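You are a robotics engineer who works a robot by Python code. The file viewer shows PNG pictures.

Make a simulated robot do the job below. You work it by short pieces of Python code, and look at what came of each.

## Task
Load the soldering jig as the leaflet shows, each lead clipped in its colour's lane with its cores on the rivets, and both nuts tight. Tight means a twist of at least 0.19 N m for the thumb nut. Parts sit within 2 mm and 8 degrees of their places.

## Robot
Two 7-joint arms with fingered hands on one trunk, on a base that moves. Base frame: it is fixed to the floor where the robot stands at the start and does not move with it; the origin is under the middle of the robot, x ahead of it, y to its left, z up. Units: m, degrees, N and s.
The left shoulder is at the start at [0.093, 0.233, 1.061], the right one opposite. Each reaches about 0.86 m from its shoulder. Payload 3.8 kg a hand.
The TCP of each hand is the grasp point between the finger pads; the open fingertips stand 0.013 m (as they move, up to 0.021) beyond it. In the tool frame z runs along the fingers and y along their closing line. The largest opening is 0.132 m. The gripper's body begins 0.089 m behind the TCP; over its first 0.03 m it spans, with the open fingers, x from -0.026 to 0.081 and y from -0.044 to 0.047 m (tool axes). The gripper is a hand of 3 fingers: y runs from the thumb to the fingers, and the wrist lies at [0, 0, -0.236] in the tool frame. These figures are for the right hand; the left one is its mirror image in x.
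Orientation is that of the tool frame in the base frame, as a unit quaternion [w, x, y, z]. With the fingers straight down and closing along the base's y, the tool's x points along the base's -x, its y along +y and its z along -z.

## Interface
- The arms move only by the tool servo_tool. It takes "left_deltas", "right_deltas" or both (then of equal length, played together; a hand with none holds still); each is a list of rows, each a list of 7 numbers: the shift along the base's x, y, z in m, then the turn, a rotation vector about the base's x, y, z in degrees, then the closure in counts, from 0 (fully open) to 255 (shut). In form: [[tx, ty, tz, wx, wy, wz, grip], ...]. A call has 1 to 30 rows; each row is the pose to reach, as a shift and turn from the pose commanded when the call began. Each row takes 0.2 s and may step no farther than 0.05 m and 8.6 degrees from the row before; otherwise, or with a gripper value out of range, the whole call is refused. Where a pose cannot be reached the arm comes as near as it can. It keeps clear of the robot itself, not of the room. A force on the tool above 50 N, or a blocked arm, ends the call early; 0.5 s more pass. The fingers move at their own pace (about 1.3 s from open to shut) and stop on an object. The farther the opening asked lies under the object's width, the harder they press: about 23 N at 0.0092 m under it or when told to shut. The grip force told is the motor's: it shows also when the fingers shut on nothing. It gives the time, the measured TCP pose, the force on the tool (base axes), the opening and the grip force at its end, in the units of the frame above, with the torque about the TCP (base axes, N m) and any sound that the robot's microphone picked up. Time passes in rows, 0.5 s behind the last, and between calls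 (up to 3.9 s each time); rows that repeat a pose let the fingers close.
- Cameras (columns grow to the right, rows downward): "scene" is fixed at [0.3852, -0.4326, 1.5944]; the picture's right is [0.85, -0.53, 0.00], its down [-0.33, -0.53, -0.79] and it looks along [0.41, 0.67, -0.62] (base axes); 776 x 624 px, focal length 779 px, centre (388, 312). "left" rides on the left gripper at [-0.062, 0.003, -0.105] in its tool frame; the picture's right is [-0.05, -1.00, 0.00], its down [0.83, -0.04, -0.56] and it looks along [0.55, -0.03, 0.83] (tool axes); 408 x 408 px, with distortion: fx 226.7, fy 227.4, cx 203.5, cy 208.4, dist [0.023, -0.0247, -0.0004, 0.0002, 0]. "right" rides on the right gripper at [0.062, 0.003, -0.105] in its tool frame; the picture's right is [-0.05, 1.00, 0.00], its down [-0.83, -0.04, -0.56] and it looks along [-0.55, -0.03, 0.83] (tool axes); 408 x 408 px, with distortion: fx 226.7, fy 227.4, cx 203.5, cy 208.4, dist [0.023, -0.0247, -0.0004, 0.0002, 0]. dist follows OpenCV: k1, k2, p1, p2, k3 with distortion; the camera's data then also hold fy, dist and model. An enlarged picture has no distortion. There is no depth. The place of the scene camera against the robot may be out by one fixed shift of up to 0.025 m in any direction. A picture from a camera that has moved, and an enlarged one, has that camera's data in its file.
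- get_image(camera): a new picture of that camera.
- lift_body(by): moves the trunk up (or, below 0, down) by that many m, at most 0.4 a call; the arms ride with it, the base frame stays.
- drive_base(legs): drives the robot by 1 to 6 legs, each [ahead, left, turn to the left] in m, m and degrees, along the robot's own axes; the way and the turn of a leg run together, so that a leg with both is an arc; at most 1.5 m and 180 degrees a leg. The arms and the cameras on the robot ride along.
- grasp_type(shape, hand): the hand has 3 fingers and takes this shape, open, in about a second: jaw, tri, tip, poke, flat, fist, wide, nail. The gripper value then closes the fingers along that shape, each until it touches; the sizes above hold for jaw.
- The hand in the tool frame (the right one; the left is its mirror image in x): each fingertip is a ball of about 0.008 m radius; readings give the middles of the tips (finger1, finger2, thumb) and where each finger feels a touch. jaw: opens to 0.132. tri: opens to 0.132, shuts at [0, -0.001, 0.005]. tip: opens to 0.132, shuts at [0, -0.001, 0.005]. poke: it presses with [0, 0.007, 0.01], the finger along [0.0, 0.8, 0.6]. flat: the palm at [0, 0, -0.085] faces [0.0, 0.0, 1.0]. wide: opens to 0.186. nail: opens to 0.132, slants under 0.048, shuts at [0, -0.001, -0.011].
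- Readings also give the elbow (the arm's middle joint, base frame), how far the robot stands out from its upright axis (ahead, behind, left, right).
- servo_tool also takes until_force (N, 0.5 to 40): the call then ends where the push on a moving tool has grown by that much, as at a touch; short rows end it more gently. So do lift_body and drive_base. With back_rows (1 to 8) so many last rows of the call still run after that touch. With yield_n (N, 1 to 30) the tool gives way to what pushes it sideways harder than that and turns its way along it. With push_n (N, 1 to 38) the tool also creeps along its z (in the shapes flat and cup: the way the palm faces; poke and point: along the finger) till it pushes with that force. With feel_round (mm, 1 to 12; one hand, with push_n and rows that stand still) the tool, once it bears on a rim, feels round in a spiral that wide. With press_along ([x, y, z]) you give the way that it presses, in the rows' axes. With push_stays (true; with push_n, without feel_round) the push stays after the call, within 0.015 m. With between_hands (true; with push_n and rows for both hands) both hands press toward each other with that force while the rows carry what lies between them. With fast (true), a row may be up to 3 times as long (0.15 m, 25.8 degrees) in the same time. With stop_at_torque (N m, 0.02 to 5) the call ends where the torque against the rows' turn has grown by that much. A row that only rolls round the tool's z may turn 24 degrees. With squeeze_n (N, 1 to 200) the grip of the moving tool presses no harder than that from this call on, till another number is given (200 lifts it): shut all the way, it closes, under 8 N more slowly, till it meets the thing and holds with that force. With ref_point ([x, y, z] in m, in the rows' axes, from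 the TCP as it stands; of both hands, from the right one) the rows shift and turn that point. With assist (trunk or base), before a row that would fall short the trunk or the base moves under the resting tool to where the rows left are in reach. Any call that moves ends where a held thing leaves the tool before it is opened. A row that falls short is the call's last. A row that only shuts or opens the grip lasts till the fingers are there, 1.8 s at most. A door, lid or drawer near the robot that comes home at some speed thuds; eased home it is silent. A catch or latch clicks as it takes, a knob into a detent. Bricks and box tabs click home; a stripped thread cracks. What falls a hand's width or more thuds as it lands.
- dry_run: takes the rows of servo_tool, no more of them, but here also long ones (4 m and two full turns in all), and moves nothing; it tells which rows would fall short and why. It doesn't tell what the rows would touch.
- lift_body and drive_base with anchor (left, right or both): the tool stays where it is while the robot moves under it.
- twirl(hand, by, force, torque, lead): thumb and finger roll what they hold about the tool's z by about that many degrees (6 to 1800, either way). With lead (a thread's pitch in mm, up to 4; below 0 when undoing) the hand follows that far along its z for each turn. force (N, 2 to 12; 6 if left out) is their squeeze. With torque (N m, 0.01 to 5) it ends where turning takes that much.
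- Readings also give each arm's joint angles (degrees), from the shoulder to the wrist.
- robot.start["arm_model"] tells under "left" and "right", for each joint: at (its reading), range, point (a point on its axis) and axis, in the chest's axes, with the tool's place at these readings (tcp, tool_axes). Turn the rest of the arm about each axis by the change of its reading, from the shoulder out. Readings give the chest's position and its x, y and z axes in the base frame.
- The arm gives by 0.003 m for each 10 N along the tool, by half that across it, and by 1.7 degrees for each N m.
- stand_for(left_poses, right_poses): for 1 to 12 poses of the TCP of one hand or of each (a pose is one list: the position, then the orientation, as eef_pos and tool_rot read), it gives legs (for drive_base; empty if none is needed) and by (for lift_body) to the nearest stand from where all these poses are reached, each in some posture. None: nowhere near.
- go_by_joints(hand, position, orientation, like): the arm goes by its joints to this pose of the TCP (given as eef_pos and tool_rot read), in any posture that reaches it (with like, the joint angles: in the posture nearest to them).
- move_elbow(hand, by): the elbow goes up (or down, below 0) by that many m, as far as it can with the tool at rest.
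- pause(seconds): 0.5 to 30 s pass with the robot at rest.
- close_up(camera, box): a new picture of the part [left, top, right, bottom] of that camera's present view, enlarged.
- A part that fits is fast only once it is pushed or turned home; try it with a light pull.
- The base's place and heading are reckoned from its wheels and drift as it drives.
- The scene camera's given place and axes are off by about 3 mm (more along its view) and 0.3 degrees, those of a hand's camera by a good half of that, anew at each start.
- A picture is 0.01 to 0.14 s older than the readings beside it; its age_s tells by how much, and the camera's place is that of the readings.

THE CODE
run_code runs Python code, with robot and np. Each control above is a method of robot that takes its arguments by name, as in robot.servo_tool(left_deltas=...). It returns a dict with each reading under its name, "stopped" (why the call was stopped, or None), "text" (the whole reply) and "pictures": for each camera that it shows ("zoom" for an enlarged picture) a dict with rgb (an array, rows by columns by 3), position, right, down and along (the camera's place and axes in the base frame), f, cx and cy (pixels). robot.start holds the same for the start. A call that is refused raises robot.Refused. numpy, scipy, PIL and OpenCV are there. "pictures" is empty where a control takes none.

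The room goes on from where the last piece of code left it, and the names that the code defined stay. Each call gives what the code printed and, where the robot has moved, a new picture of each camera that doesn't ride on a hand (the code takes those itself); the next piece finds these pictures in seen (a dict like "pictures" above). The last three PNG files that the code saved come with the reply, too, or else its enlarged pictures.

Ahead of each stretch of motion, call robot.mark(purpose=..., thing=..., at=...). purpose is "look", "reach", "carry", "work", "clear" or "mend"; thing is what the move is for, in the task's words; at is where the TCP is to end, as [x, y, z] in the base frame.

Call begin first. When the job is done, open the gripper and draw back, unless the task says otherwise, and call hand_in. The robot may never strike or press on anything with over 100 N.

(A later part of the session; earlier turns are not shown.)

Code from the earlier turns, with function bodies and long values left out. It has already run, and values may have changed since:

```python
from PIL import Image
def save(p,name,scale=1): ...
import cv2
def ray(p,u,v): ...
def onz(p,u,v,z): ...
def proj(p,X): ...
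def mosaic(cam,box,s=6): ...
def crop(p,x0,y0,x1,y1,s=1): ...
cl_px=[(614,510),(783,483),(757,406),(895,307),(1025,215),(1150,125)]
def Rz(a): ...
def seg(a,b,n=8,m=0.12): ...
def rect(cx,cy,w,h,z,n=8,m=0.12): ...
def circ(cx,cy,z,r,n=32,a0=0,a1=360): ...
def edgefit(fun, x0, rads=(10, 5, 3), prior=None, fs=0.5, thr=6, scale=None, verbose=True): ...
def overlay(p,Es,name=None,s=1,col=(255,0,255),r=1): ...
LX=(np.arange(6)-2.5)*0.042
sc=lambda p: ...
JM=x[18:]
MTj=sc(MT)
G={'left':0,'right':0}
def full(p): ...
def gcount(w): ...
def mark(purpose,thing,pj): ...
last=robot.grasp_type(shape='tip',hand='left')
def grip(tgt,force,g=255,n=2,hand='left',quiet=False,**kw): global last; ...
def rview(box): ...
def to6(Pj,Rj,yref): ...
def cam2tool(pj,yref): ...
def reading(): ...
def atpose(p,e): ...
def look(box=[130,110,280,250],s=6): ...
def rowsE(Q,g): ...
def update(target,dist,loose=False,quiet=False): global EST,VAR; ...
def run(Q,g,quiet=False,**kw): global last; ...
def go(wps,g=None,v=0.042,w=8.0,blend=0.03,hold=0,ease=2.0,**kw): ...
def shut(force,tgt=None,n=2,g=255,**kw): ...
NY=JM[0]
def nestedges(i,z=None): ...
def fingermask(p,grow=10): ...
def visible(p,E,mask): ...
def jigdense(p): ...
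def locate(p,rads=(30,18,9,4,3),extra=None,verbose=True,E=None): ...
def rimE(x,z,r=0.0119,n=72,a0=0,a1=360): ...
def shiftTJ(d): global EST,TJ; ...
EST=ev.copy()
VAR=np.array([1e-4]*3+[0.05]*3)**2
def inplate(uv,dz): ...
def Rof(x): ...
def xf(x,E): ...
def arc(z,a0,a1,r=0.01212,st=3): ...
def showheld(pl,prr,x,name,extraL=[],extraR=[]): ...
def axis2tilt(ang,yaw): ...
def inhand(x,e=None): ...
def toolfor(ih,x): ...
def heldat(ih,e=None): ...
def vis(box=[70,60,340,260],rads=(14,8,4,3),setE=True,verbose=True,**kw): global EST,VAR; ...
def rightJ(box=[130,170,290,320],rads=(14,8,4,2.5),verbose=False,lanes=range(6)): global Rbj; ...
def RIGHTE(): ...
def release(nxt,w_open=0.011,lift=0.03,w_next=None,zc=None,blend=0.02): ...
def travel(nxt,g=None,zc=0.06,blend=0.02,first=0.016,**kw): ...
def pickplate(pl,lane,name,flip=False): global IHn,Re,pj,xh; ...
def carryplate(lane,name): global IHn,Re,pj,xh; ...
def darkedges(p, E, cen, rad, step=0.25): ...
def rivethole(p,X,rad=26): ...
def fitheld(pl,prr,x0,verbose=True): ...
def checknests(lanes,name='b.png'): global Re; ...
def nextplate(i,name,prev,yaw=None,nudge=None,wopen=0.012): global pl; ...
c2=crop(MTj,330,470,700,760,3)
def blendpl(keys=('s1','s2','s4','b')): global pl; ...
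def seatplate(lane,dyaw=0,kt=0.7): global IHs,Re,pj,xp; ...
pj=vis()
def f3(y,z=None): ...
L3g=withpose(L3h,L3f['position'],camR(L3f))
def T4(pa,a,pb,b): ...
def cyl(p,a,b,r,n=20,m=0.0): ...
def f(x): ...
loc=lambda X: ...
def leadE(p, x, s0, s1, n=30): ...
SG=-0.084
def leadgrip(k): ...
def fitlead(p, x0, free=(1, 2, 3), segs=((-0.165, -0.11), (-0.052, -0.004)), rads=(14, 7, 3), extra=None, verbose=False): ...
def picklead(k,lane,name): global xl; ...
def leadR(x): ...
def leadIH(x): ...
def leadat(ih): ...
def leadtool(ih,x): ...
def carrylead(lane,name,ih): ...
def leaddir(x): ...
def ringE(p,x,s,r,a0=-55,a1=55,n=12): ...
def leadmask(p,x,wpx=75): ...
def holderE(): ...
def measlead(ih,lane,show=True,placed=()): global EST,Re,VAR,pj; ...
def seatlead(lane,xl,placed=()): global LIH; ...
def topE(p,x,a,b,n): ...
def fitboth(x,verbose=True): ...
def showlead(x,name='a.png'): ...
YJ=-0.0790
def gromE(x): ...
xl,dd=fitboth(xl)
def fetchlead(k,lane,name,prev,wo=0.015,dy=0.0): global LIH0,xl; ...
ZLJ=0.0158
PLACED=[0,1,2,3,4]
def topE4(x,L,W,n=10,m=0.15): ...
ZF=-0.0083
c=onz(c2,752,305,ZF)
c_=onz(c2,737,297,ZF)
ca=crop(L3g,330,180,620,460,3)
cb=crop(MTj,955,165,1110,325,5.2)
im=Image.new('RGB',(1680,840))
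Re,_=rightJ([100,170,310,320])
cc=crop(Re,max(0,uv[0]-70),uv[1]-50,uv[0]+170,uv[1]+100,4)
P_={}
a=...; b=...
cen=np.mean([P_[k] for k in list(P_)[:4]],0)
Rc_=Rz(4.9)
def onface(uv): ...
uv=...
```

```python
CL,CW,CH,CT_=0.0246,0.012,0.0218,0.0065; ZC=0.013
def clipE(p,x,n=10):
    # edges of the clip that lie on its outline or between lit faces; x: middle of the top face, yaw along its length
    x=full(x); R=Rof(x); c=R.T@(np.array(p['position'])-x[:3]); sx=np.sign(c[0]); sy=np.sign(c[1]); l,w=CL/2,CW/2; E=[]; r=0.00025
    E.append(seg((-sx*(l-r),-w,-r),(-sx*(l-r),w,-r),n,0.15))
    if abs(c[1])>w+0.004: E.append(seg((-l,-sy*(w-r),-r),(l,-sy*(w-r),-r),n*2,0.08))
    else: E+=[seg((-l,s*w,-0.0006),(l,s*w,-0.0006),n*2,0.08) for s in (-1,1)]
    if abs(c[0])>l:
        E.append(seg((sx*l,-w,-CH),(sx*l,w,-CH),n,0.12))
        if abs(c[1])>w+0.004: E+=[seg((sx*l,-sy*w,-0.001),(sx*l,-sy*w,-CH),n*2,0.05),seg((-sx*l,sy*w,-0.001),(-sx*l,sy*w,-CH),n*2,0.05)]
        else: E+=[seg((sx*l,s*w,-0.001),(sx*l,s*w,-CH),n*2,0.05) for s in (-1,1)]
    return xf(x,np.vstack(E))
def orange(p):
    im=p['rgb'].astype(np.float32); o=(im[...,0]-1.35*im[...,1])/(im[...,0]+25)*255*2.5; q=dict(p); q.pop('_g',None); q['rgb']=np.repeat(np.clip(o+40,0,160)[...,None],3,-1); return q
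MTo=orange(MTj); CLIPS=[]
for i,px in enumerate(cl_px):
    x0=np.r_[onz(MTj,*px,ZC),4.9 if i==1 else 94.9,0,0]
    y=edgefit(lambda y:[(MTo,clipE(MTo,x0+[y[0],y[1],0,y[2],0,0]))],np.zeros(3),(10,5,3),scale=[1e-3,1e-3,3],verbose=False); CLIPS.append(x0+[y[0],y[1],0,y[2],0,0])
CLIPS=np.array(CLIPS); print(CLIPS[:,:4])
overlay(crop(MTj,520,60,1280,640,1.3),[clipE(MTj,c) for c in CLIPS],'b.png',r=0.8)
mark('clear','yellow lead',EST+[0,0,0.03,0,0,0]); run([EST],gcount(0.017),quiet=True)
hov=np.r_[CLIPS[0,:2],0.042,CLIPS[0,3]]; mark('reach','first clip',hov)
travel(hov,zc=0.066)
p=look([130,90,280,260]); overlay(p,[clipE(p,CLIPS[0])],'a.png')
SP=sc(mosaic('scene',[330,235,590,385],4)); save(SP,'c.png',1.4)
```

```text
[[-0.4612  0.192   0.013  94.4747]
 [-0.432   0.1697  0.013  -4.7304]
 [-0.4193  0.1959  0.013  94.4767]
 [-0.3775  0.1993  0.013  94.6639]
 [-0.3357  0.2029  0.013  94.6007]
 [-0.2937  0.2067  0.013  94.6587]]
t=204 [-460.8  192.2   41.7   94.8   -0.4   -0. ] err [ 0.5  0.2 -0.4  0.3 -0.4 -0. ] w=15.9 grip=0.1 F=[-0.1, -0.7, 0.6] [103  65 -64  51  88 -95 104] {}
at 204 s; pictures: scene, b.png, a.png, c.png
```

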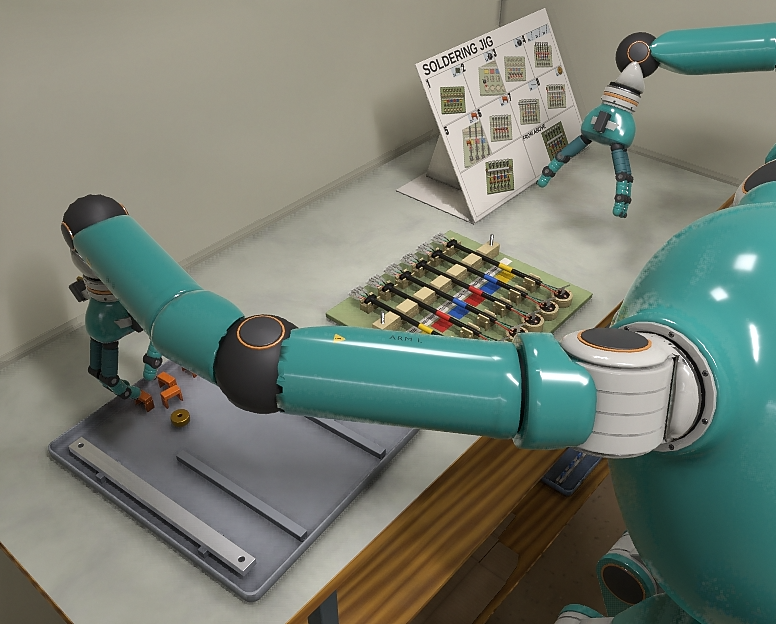

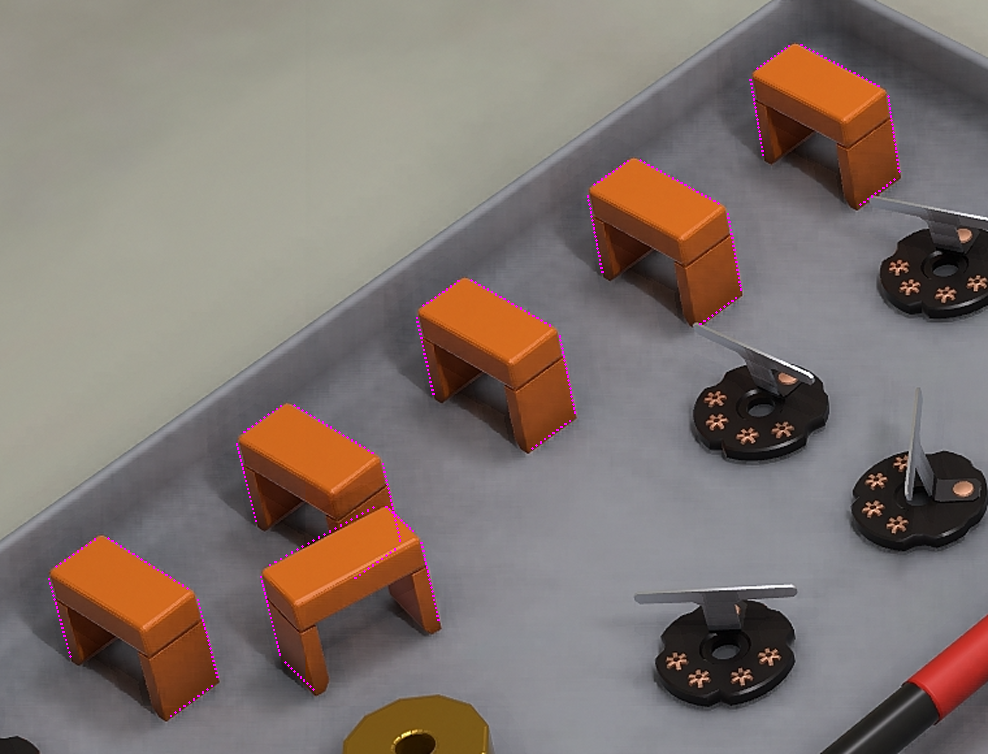

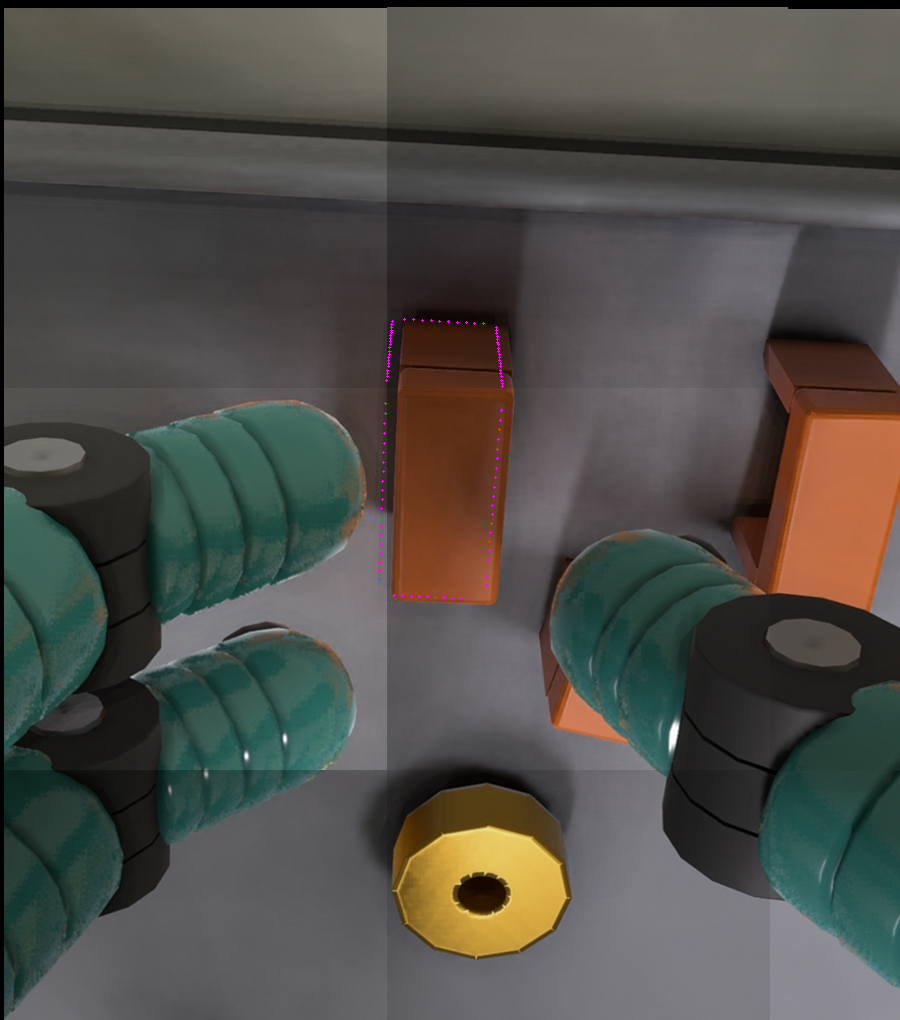

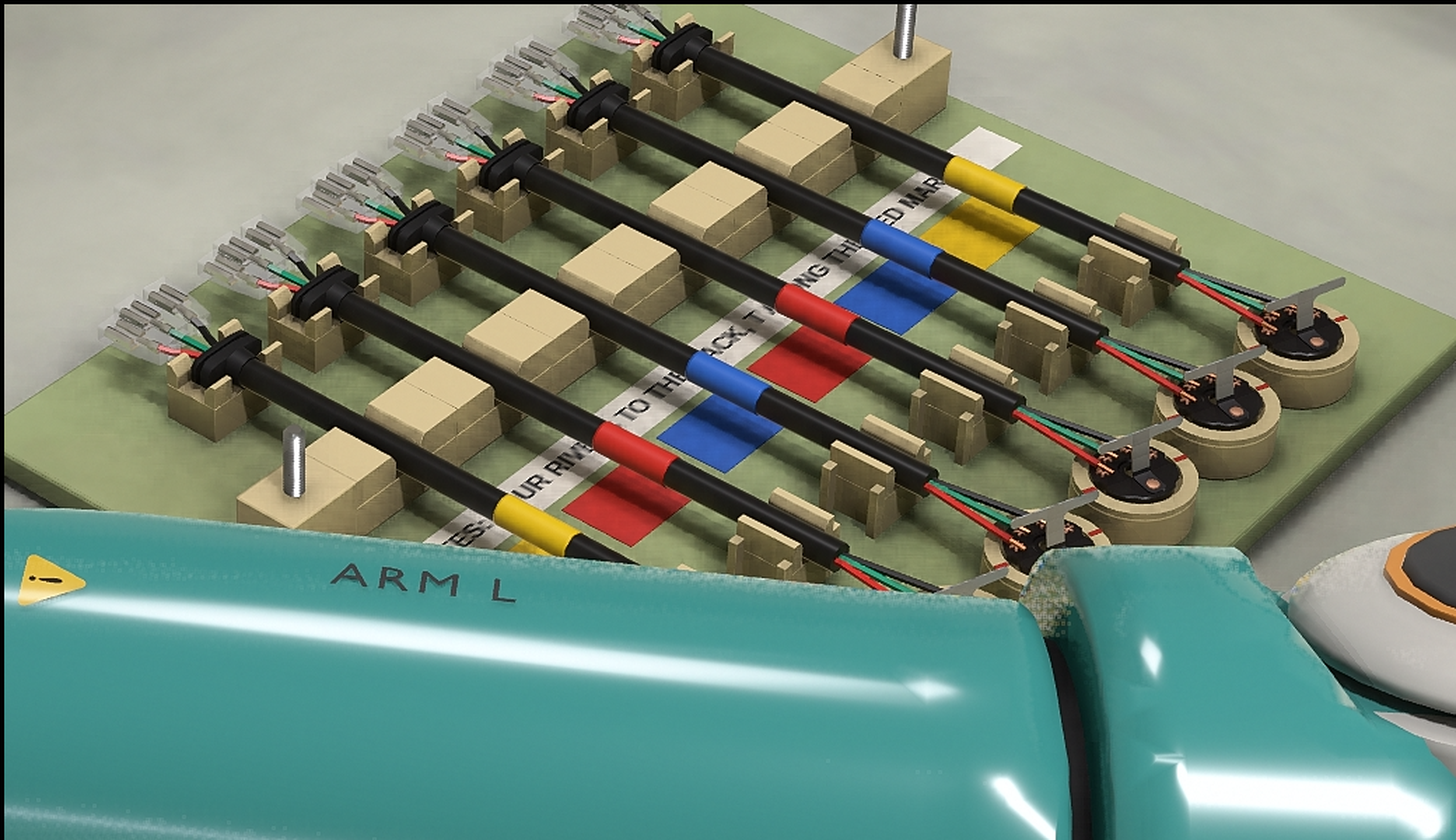

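```python
CY=JM[4]
def fitclip(ps,x0,free=(0,1,2,3),rads=(20,10,5,3),prior=None,verbose=True):
    qs=[(orange(p),fingermask(p,3) if p.get('mask',True) else None) for p in ps]; x0=full(x0); sc_=np.array([1e-3]*3+[3]*3)[list(free)]
    def mk(y): x=x0.copy(); x[list(free)]+=y; return x
    y=np.zeros(len(free))
    for k in range(2):
        keep=[]
        for q,m in qs:
            E=clipE(q,mk(y)); uv=np.round(proj(q,E[:,:3])).astype(int).clip(0,[m.shape[1]-1,m.shape[0]-1]); keep.append(~m[uv[:,1],uv[:,0]])
        Es=[xfinv(mk(y),clipE(q,mk(y)))[kp] for (q,m),kp in zip(qs,keep)]
        y=edgefit(lambda y:[(q,xf(mk(y),E)) for (q,m),E in zip(qs,Es)],y,rads if k==0 else rads[-2:],None if prior is None else np.array(prior)[list(free)],scale=sc_,verbose=verbose and k==1)
    return mk(y)
def xfinv(x,E): R=Rof(full(x)); return np.c_[(E[:,:3]-x[:3])@R,E[:,3:]@R]
def fingermask(p,grow=10):
    im=p['rgb'].astype(int); r,g,b=im[...,0],im[...,1],im[...,2]
    teal=(g>r+12)&(b>r+8)&(b<g+25); dark=(im.max(-1)<62)&(np.abs(r-b)<10)
    m=cv2.morphologyEx((teal|dark).astype(np.uint8) if grow>3 else teal.astype(np.uint8),cv2.MORPH_OPEN,np.ones((5,5),np.uint8))
    return cv2.dilate(m,np.ones((2*grow+1,2*grow+1),np.uint8))>0
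HC=0.0018
def pickclip(i,name,dy=0.0,wo=0.0175):
    global xc,CIH
    p=look([130,90,280,260]); x=fitclip([p],CLIPS[i]); print('clip',np.round(x*[1000,1000,1000,1,1,1],1))
    xc=fitclip([p],np.r_[x[:2],0.5*(x[2]+ZC),x[3:]],free=(0,1,3),rads=(8,4,3),verbose=False); overlay(p,[clipE(p,xc)],'b.png')
    yaw=EST[3]+(xc[3]-EST[3]+90)%180-90; xc[3]=yaw
    tgt=np.r_[xc[:3]+Rz(yaw)@[0,0.0004+dy,HC],yaw,0,0]; mark('reach',name,tgt)
    go([tgt+[0,0,0.012,0,0,0],tgt],gcount(wo),v=0.012); shut(12)
    tz=[t[2] for t in last.get('left_touch',[]) if t is not None]
    if last['left_grasp_force']<10 or len(tz)<3 or np.mean(tz)>0.0062:
        print('doubtful grip'); save(look([150,140,260,240]),'a.png'); return False
    p=look([150,120,260,260]); xc=fitclip([p],np.r_[EST[:2],xc[2],EST[3],0,0],free=(0,1,3),verbose=False); CIH=inhand(xc); print('in hand',np.round(CIH[0]*1000,2),round(xc[3]-EST[3],2)); return True
def clipmask(p):
    im=p['rgb'].astype(int); m=((im[...,0]>1.55*im[...,1])&(im[...,1]>1.15*im[...,2])).astype(np.uint8)
    return cv2.dilate(m,np.ones((15,15),np.uint8))>0
def blockE():
    E=[]
    for x in LX:
        E+=[seg((x-0.0089,CY-0.009,JM[5]),(x-0.0089,CY+0.009,JM[5]),8),seg((x+0.0089,CY-0.009,JM[5]),(x+0.0089,CY+0.009,JM[5]),8)]
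        for s in (-1,1):
            E+=[seg((x+0.0124,CY+s*0.00915,0.001),(x+0.0124,CY+s*0.00915,0.0155),6)]
            for t in (-1,1): E+=[seg((x+t*0.006,CY+s*0.00915,JM[5]),(x+t*0.0089,CY+s*0.00915,JM[5]),3,0.25)]
    return np.vstack(E)
def visclip(lane):
    global EST,VAR,pj
    p=look([20,0,390,260]); m=clipmask(p)
    for l in range(6): m|=leadmask(p,np.array([LX[l],YJ,ZLJ,-90,0]))
    E=np.vstack([np.vstack([rect(x,-0.0115,0.032,0.024,0,12) for x in LX]),np.vstack([circ(x,NY,JM[1],JM[2],48) for x in LX]),blockE()])
    pj=locate(p,(24,14,8,4,3),extra=m,E=E); ev=cam2tool(pj,0.); print('vision diff',np.round((ev-EST)*[1000,1000,1000,1,1,1],2)); EST=ev; VAR=np.array([1e-4]*3+[0.05]*3)**2
def RIGHTE():
    E=[np.vstack([seg((x-0.016,y,0),(x+0.016,y,0),10) for x in LX for y in (-0.0235,0.0005)]),np.vstack([seg((-0.15,y,0),(0.15,y,0),50,0.02) for y in (0.004,0.02)]),seg((0.15,0.004,0),(0.15,0.02,0),8),seg((0.121,-0.0235,0),(0.121,0.0005,0),8)]
    for x in LX:
        E+=[circ(x,NY,JM[1],JM[2],8,60,120),circ(x,NY,JM[1],JM[2],8,250,310)]
        for a in (100,280): E.append(seg((x+JM[2]*np.cos(np.radians(a)),NY+JM[2]*np.sin(np.radians(a)),0.002),(x+JM[2]*np.cos(np.radians(a)),NY+JM[2]*np.sin(np.radians(a)),0.011),3))
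        E.append(seg((x+0.0124,CY+0.00915,0.002),(x+0.0124,CY+0.00915,0.0155),3)); E.append(seg((x+0.0124,CY-0.00915,0.002),(x+0.0124,CY-0.00915,0.0155),3))
    return np.vstack(E)
def postE(l):
    x=LX[l]; return np.vstack([rect(x+t*0.01065,CY+s*0.0078,0.0035,0.0027,0.0159,3,0.0) for s in (-1,1) for t in (1,)])
def showclip(x,lane,name='a.png'):
    uv=proj(pj,x[:3]-[0,0,0.012]).astype(int); c=crop(pj,uv[0]-260,max(0,uv[1]-330),uv[0]+260,uv[1]+290,1.15); a=overlay(c,[clipE(c,x),blockE(),postE(lane)],r=1)
    X=np.array([LX[lane],CY,0.5*(x[2]+0.006)]); uv=proj(Re,X).astype(int); hw=int(0.028*Re['f']/np.linalg.norm(X-Re['position'])); c=crop(Re,uv[0]-hw,uv[1]-hw,uv[0]+hw,uv[1]+hw,356/hw)
    b=overlay(c,[clipE(c,x),postE(lane)],r=1).rotate(180)
    im=Image.new('RGB',(a.width+b.width,max(a.height,b.height))); im.paste(a,(0,0)); im.paste(b,(a.width,0)); im.save(name)
def carryclip(lane,name):
    global xc,Re,CIH
    e3=EST[3]; EST[3]=0; hov=toolfor(CIH,(LX[lane],CY,0.048,0)); EST[3]=e3; mark('carry',name,hov)
    travel(hov,zc=0.078)
    visclip(lane); Re,_=rightJ([130,170,290,335])
    xc=fitclip([pj,Re],heldat(CIH),free=range(6),rads=(12,7,4,3),prior=[.002,.002,.002,1,2,2]); CIH=inhand(xc)
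    print('clip',np.round((xc-[LX[lane],CY,0,0,0,0])*[1000,1000,1000,1,1,1],2),'in hand',np.round(CIH[0]*1000,2)); showclip(xc,lane)
if pickclip(0,'first clip'): carryclip(0,'first clip')
```

```text
edges 98 inliers 69 med 0.34
clip [-460.2  192.8   15.1   94.9    0.     0. ]
t=205 [-460.6  192.6   14.8   95.1    0.     0. ] err [-0.2 -0.1 -2.  -0.1  0.1  0. ] w=15.9 grip=0.1 F=[-0.2, 0.7, 0.0] [100  65 -63  52  88 -92 104] {}
t=206 [-460.7  192.6   14.6   95.1    0.1    0. ] err [-0.3  0.1 -0.6 -0.   0.1  0. ] w=7.7 grip=11.9 F=[-0.2, -0.6, 0.8] [100  65 -63  52  88 -92 104] {'left_mean force': [0.01, 0.03, 0.21], 'left_touch': [[-0.0105, 0.006, 0.0057], [0.0119, 0.0065, 0.0052], [0.0004, -0.0059, 0.0037]]}
in hand [-0.01 -0.78  0.56] -2.88
t=209 [-105.   -60.2   49.6    2.8   -0.    -0. ] err [ 0.1  0.5  1.2 -0.  -0.   0.1] w=7.7 grip=12.2 F=[0.1, -0.6, 0.1] [109  51 -64 122  95 -97  98] {'left_touch': [[-0.0114, 0.0054, 0.005], [0.0123, 0.0061, 0.0055], [0.0008, -0.006, 0.0037]]}
edges 208 inliers 193 med 0.33
vision diff [-0.35 -0.03  0.53  0.17  0.12 -0.13]
edges 107 inliers 93 med 0.26
clip [-0.4   0.36 50.31  0.75 -1.54 -1.92] in hand [ 0.13 -0.8  -0.16]
at 209 s; pictures: scene, b.png, a.png
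```

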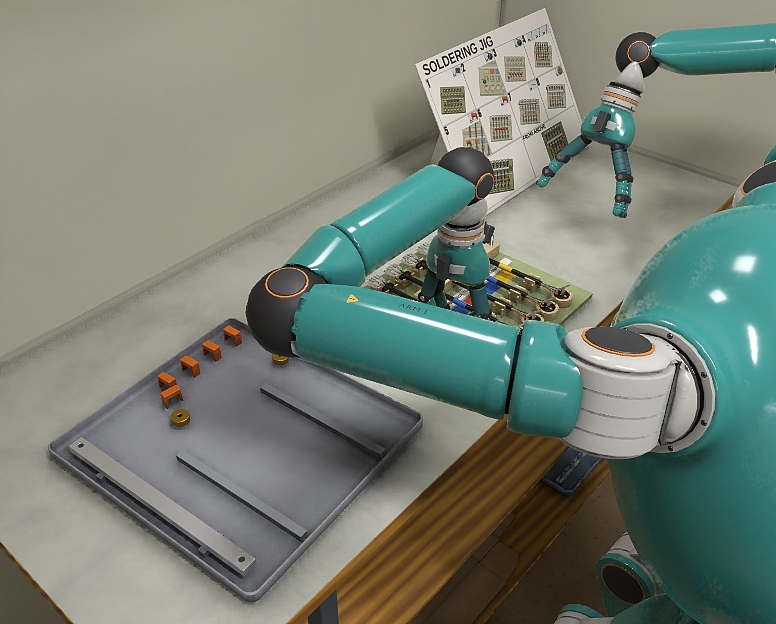

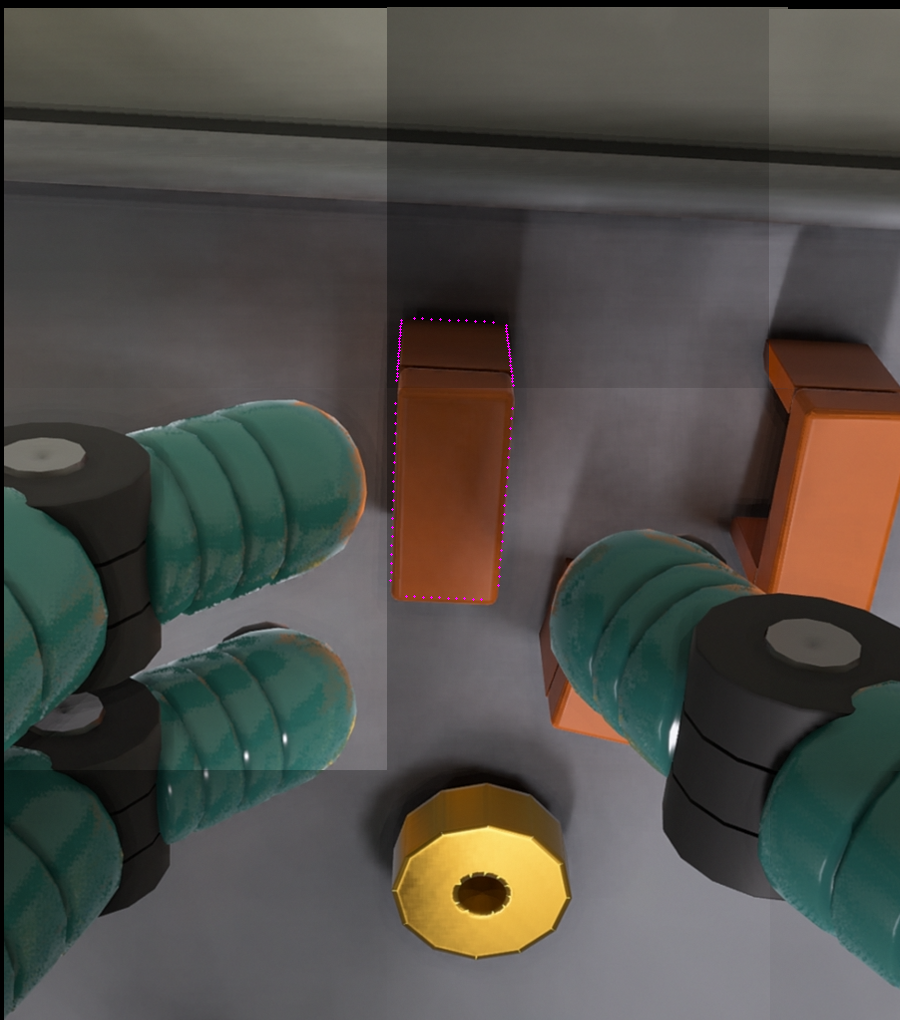

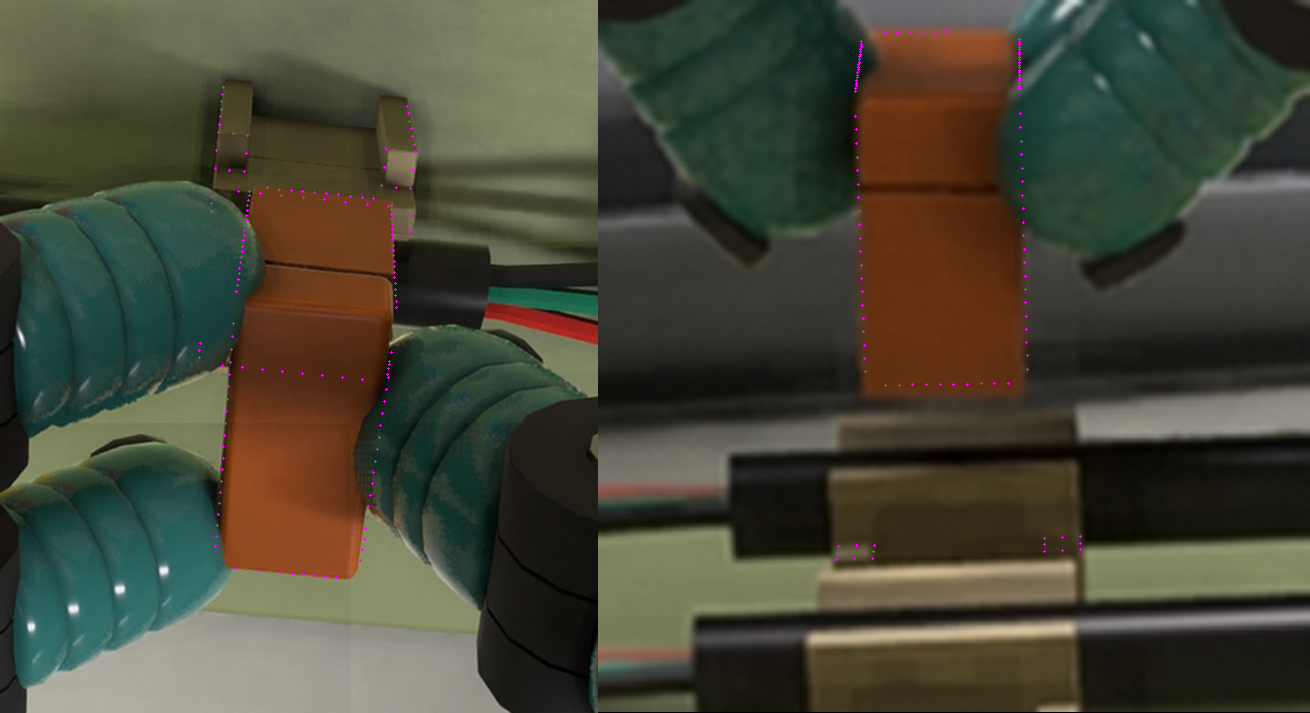

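```python
def seatclip(lane):
    global xc,Re,CIH
    x=xc.copy(); x[5]*=0.3; x[2]-=0.0003; CIH=inhand(x)
    go([toolfor(CIH,(LX[lane],CY,0.0445,0)),toolfor(CIH,(LX[lane],CY,0.0398,0))],v=0.003,w=1.5,blend=0.002)
    visclip(lane); Re,_=rightJ([130,170,290,335])
    xc=fitclip([pj,Re],heldat(CIH),free=range(6),rads=(7,4,3),prior=[.002,.002,.001,0.5,1,0.3])
    foot=xf(xc,np.array([[0,0,-CH]]))[0]; print('clip',np.round((xc-[LX[lane],CY,0,0,0,0])*[1000,1000,1000,1,1,1],2),'foot',np.round((foot-[LX[lane],CY,0])*1000,2)); showclip(xc,lane)
    return foot
foot=seatclip(0)
```

```text
t=211 [-105.   -60.4   39.8    2.2    1.6    0.4] err [-0.5  1.2 -1.1 -0.4 -0.1  0.1] w=7.7 grip=12.0 F=[-0.1, 0.0, 0.2] [108  50 -65 123  92 -96  98] {'left_touch': [[-0.0111, 0.0069, 0.0044], [0.0122, 0.0062, 0.0053], [-0.0002, -0.0061, 0.004]]}
edges 212 inliers 191 med 0.3
vision diff [-0.26  1.08  0.06 -0.05 -0.05 -0.08]
edges 118 inliers 102 med 0.2
clip [ 0.12  1.23 39.52  0.72 -1.11  3.62] foot [-1.26  0.81 17.77]
at 211 s; pictures: scene, a.png
```

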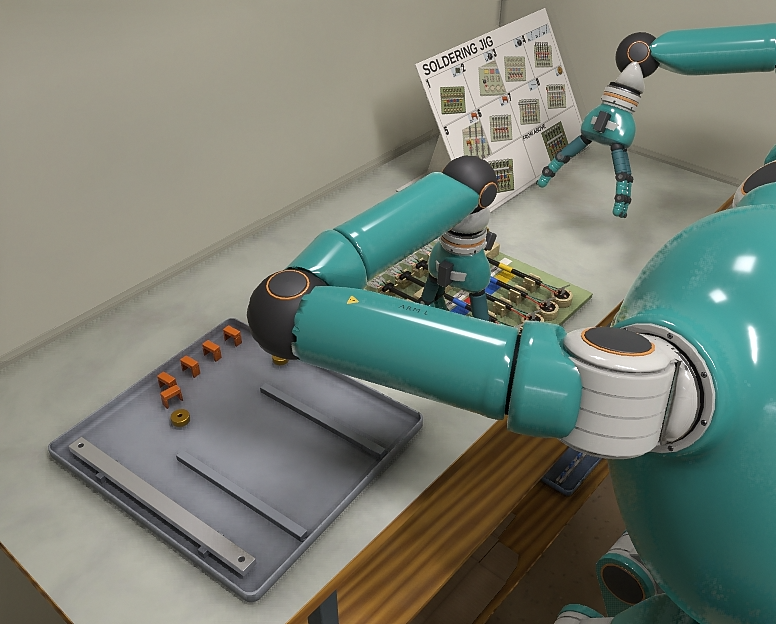

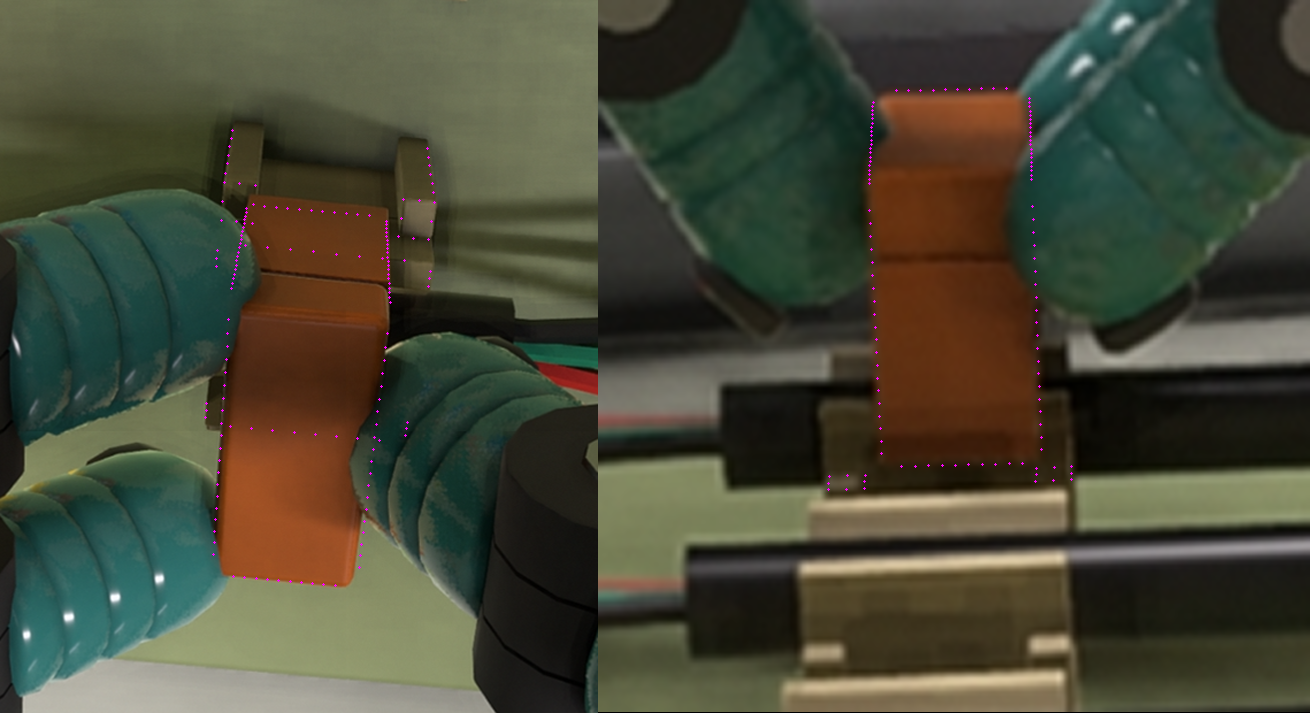

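```python
visclip(0); Re,_=rightJ([130,170,290,335])
xc=fitclip([pj,Re],heldat(CIH),free=range(6),rads=(7,4,3),prior=[.002,.002,.001,0.5,1,0.3])
foot=xf(xc,np.array([[0,0,-CH]]))[0]; print('clip',np.round((xc-[LX[0],CY,0,0,0,0])*[1000,1000,1000,1,1,1],2),'foot',np.round((foot-[LX[0],CY,0])*1000,2)); showclip(xc,0)
print(last['text'])
```

```text
edges 200 inliers 181 med 0.3
vision diff [ 0.   -0.01  0.01  0.    0.01  0.  ]
edges 120 inliers 100 med 0.24
clip [ 0.09  1.22 39.49  0.6  -1.05  3.68] foot [-1.3   0.82 17.73]
time_s: 210.7
left_eef_pos: [0.9506, 0.2315, 0.8708]
left_tool_rot: [-0.006, -0.15, 0.989, 0.013]
left_force: [-0.1, 0.0, 0.2]
left_moment: [-0.04, -0.01, -0.01]
left_grip_width: 0.0077
left_grasp_force: 12.0
left_shape: tip
left_fingertips: [[-0.0124, 0.0106, 0.0057], [0.012, 0.0117, 0.0052], [-0.0004, -0.0123, 0.0043]]
left_touch: [[-0.0111, 0.0069, 0.0044], [0.0122, 0.0062, 0.0053], [-0.0002, -0.0061, 0.004]]
left_joint angles: [108.2, 50.2, -65.1, 122.9, 92.3, -96.3, 98.5]
left_elbow: [0.6669, 0.1528, 1.0782]
right_eef_pos: [1.3088, 0.349, 0.9264]
right_tool_rot: [0.034, 0.957, 0.129, -0.259]
right_force: [-0.3, 0.4, 0.3]
right_moment: [-0.04, -0.03, 0.01]
right_grip_width: 0.1317
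right_grasp_force: 0.0
right_shape: jaw
right_fingertips: [[0.0124, 0.0737, 0.0047], [-0.0117, 0.0743, 0.0052], [-0.0002, -0.0749, 0.0037]]
right_joint angles: [76.1, 113.5, -51.2, 114.0, 136.2, -69.0, -162.3]
right_elbow: [1.5955, 0.1385, 1.1696]
left joints allow a turn about the tool's z of: [270.0, -70.0]
trunk travel left (down, up): [-0.369, 0.113]
robot x, y, heading: [1.106, -0.1283, 105.3]
stands out: [0.496, 0.28, 0.412, 0.615]
chest position: [1.0975, -0.0905, 1.0689]
chest axes: [[-0.2356, 0.857, -0.4583], [-0.9642, -0.2651, 0.0], [-0.1215, 0.4419, 0.8888]]
at 211 s; pictures: a.png
```

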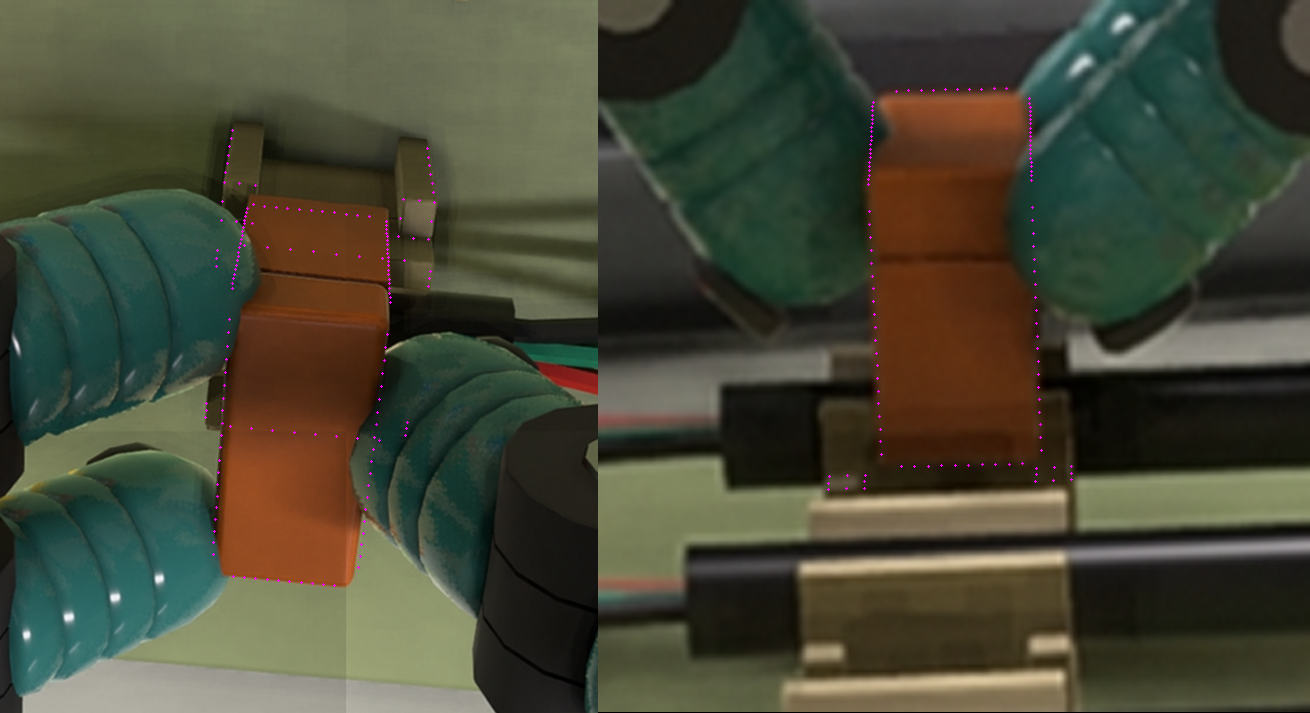

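```python
def lowerclip(lane,ztop=0.0353,dyb=-0.0001):
    global xc,Re,CIH
    x=xc.copy(); x[5]*=0.1; CIH=inhand(x)
    ft=xf(x,np.array([[0,0,-CH]]))[0]; d=np.array([LX[lane]-ft[0],CY+dyb-ft[1],0]); d[0]=np.clip(d[0],-0.0004,0.0004)
    a=EST.copy(); a[:3]+=d; a[3]-=x[3]; b=a.copy(); b[2]+=ztop-x[2]
    mark('carry','clip %d'%(lane+1),b)
    Q=np.vstack([a,a]+[a+(b-a)*s for s in (0.15,0.35,0.55,0.75,0.9,1)])
    run(Q,G['left'],until_force=6)
    visclip(lane); Re,_=rightJ([130,170,290,335])
    xc=fitclip([pj,Re],heldat(CIH),free=range(6),rads=(7,4,3),prior=[.002,.002,.001,0.5,1,0.3])
    foot=xf(xc,np.array([[0,0,-CH]]))[0]; print('clip',np.round((xc-[LX[lane],CY,0,0,0,0])*[1000,1000,1000,1,1,1],2),'foot',np.round((foot-[LX[lane],CY,0])*1000,2)); showclip(xc,lane)
lowerclip(0)
```

```text
t=212 [-105.7  -59.2   37.2    1.5    1.6    0.4] err [-0.5  1.   1.5 -0.  -0.   0.1] w=7.8 grip=12.2 F=[-0.2, -0.1, 4.5] [108  50 -65 123  92 -96  98] {'left_touch': [[-0.0113, 0.006, 0.0047], [0.0123, 0.0058, 0.0046], [0.0004, -0.0067, 0.0045]]}
edges 206 inliers 188 med 0.35
vision diff [ 0.62 -1.31  0.36  0.13  0.08 -0.14]
edges 120 inliers 106 med 0.33
clip [-3.13 -0.05 35.27  0.08 -1.66 -8.  ] foot [-0.1  -0.67 13.69]
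at 213 s; pictures: scene, a.png
```

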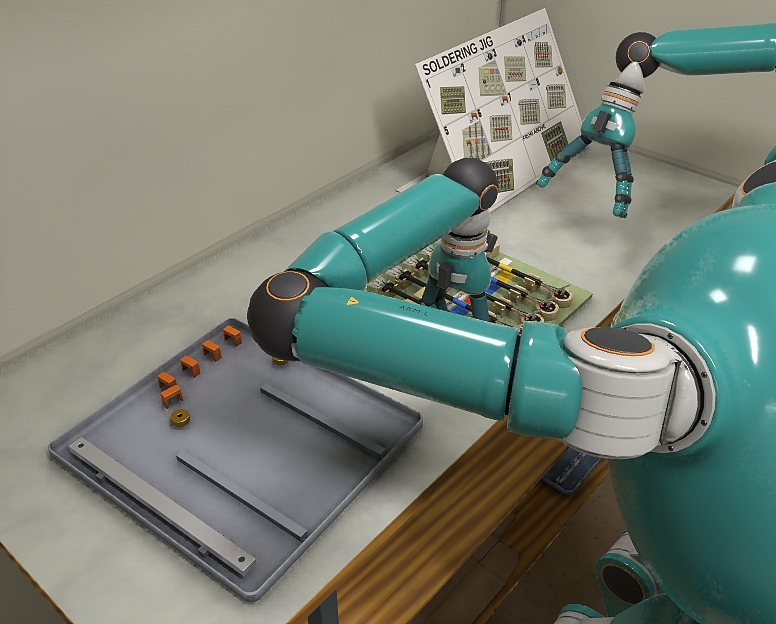

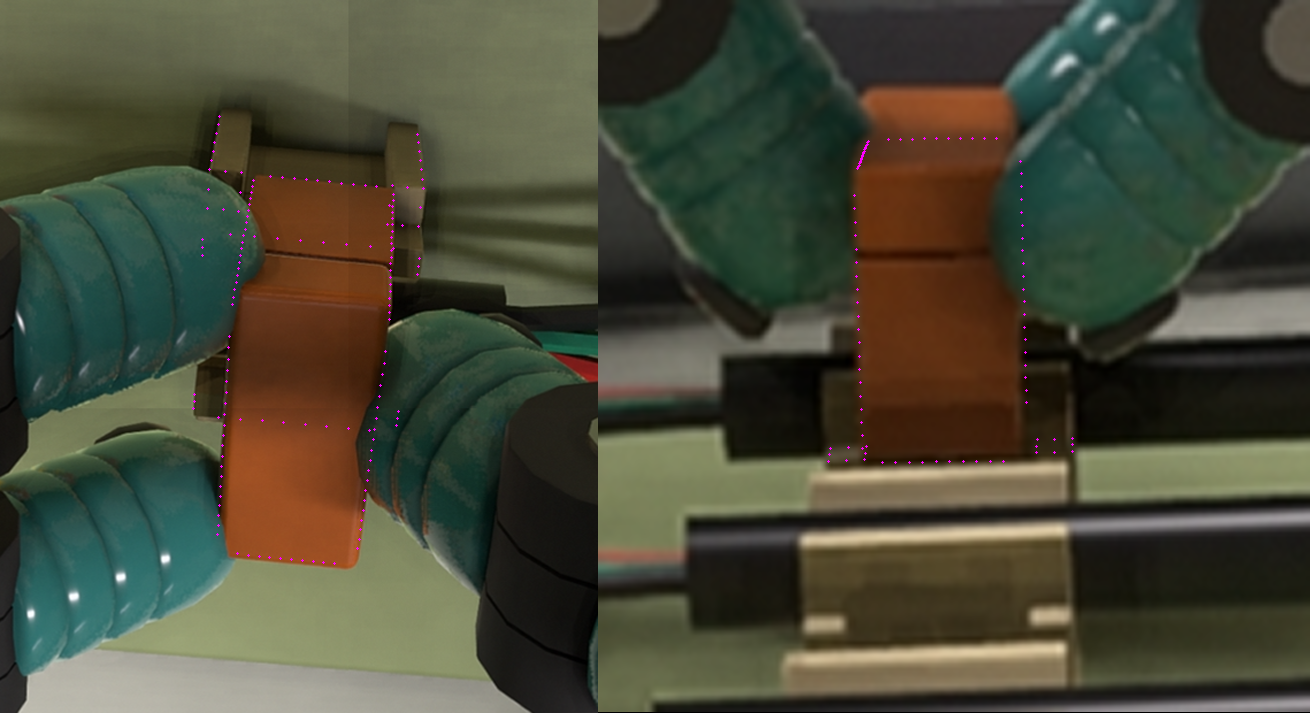

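```python
x0=heldat(CIH); print(np.round((x0-[LX[0],CY,0,0,0,0])*[1000,1000,1000,1,1,1],2))
xc=fitclip([pj,Re],x0,free=range(5),rads=(7,4,3),prior=[.002,.002,.001,0.5,1])
foot=xf(xc,np.array([[0,0,-CH]]))[0]; print('clip',np.round((xc-[LX[0],CY,0,0,0,0])*[1000,1000,1000,1,1,1],2),'foot',np.round((foot-[LX[0],CY,0])*1000,2))
uv=proj(pj,np.array([LX[0]-0.011,CY,0.016])).astype(int); c=crop(pj,uv[0]-150,uv[1]-120,uv[0]+150,uv[1]+120,3)
a=np.clip(c['rgb'].astype(float)*1.8,0,255).astype(np.uint8); Image.fromarray(a).save('a.png')
X=np.array([LX[0]+0.011,CY,0.018]); uv=proj(Re,X).astype(int); hw=int(0.018*Re['f']/np.linalg.norm(X-Re['position'])); c=crop(Re,uv[0]-hw,uv[1]-hw,uv[0]+hw,uv[1]+hw,400/hw)
Image.fromarray(np.clip(c['rgb'].astype(float)*1.8,0,255).astype(np.uint8)).rotate(180).save('b.png')
```

```text
[ 0.21  0.03 37.15  0.1  -0.99  0.33]
edges 103 inliers 81 med 0.31
clip [-0.13 -0.04 37.18  0.17 -1.45  0.33] foot [-0.25 -0.59 15.39]
at 213 s; pictures: a.png, b.png
```

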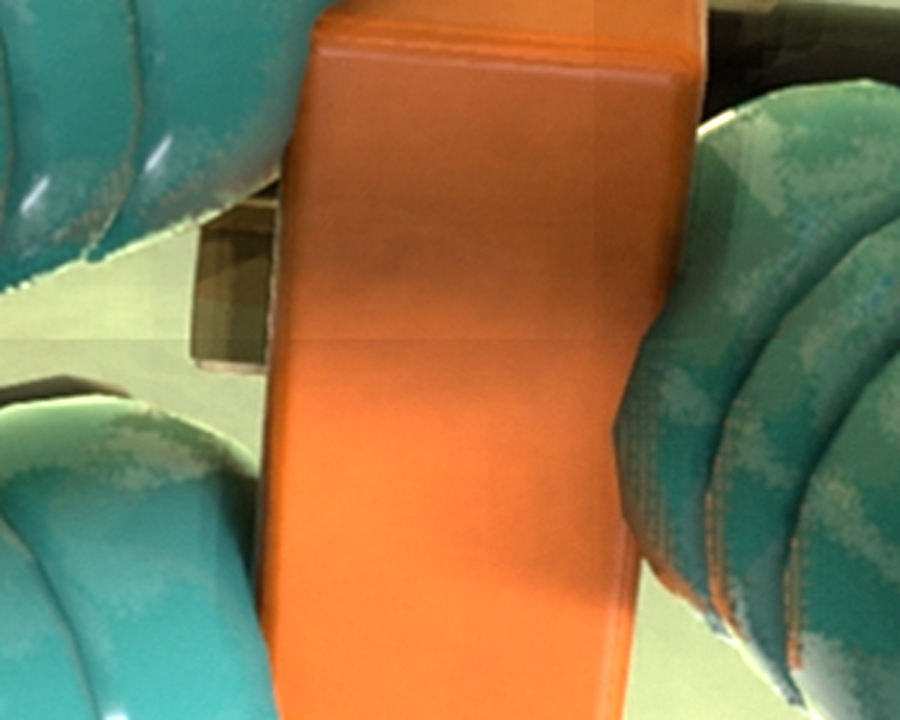

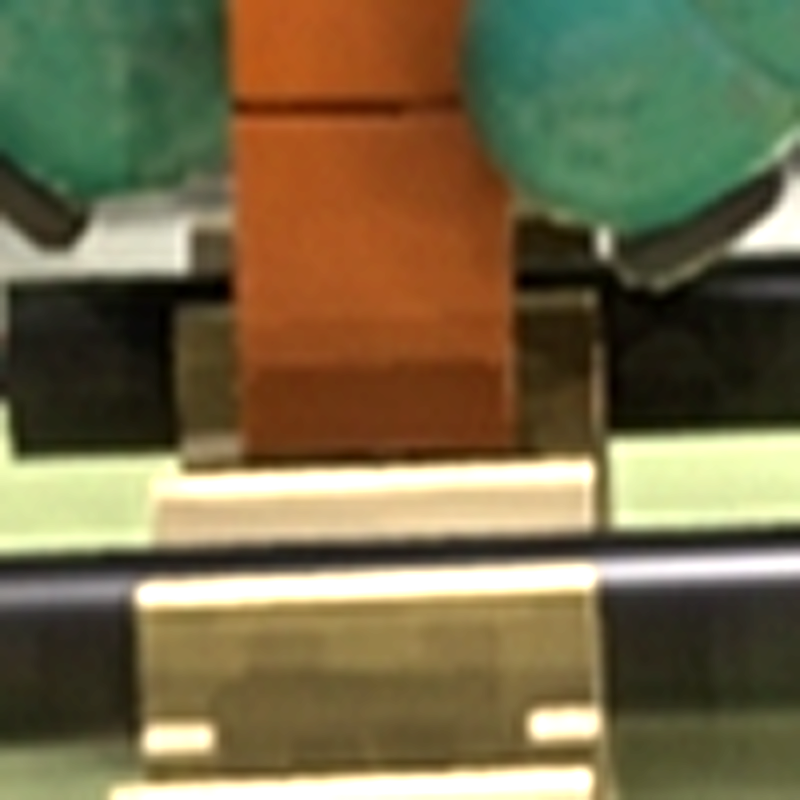

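```python
def measclip(lane,show=True):
    global xc,Re
    visclip(lane); Re,_=rightJ([130,170,290,335])
    xc=fitclip([pj,Re],heldat(CIH),free=range(5),rads=(7,4,3),prior=[.002,.002,.001,0.5,1],verbose=False)
    foot=xf(xc,np.array([[0,0,-CH]]))[0]; print('clip',np.round((xc-[LX[lane],CY,0,0,0,0])*[1000,1000,1000,1,1,1],2),'foot',np.round((foot-[LX[lane],CY,0])*1000,2))
    if show: showclip(xc,lane)
    return foot
mark('carry','clip 1',EST+[0,0.0007,-0.0018,0,0,0])
run([EST+[0,dy,dz,0,0,0] for dy,dz in [(0.0002,0.0007),(0.0005,0.0007),(0.0008,0.0005),(0.0008,0)]],G['left'],until_force=6)
measclip(0)
```

```text
t=214 [-105.7  -59.2   37.2    1.5    1.6    0.4] err [-0.6  0.5 -0.4 -0.1 -0.1  0.1] w=7.8 grip=11.9 F=[-0.6, 0.5, 5.2] [108  50 -65 123  92 -96  98] {'left_touch': [[-0.0106, 0.0059, 0.0047], [0.0118, 0.0061, 0.0046], [0.0002, -0.0054, 0.0042]]}
edges 212 inliers 194 med 0.35
vision diff [ 0.62 -1.2   0.28  0.14  0.06 -0.15]
clip [-0.14  0.3  37.14  0.1  -2.37  0.31] foot [-0.26 -0.6  15.36]
at 214 s; pictures: scene, a.png
```

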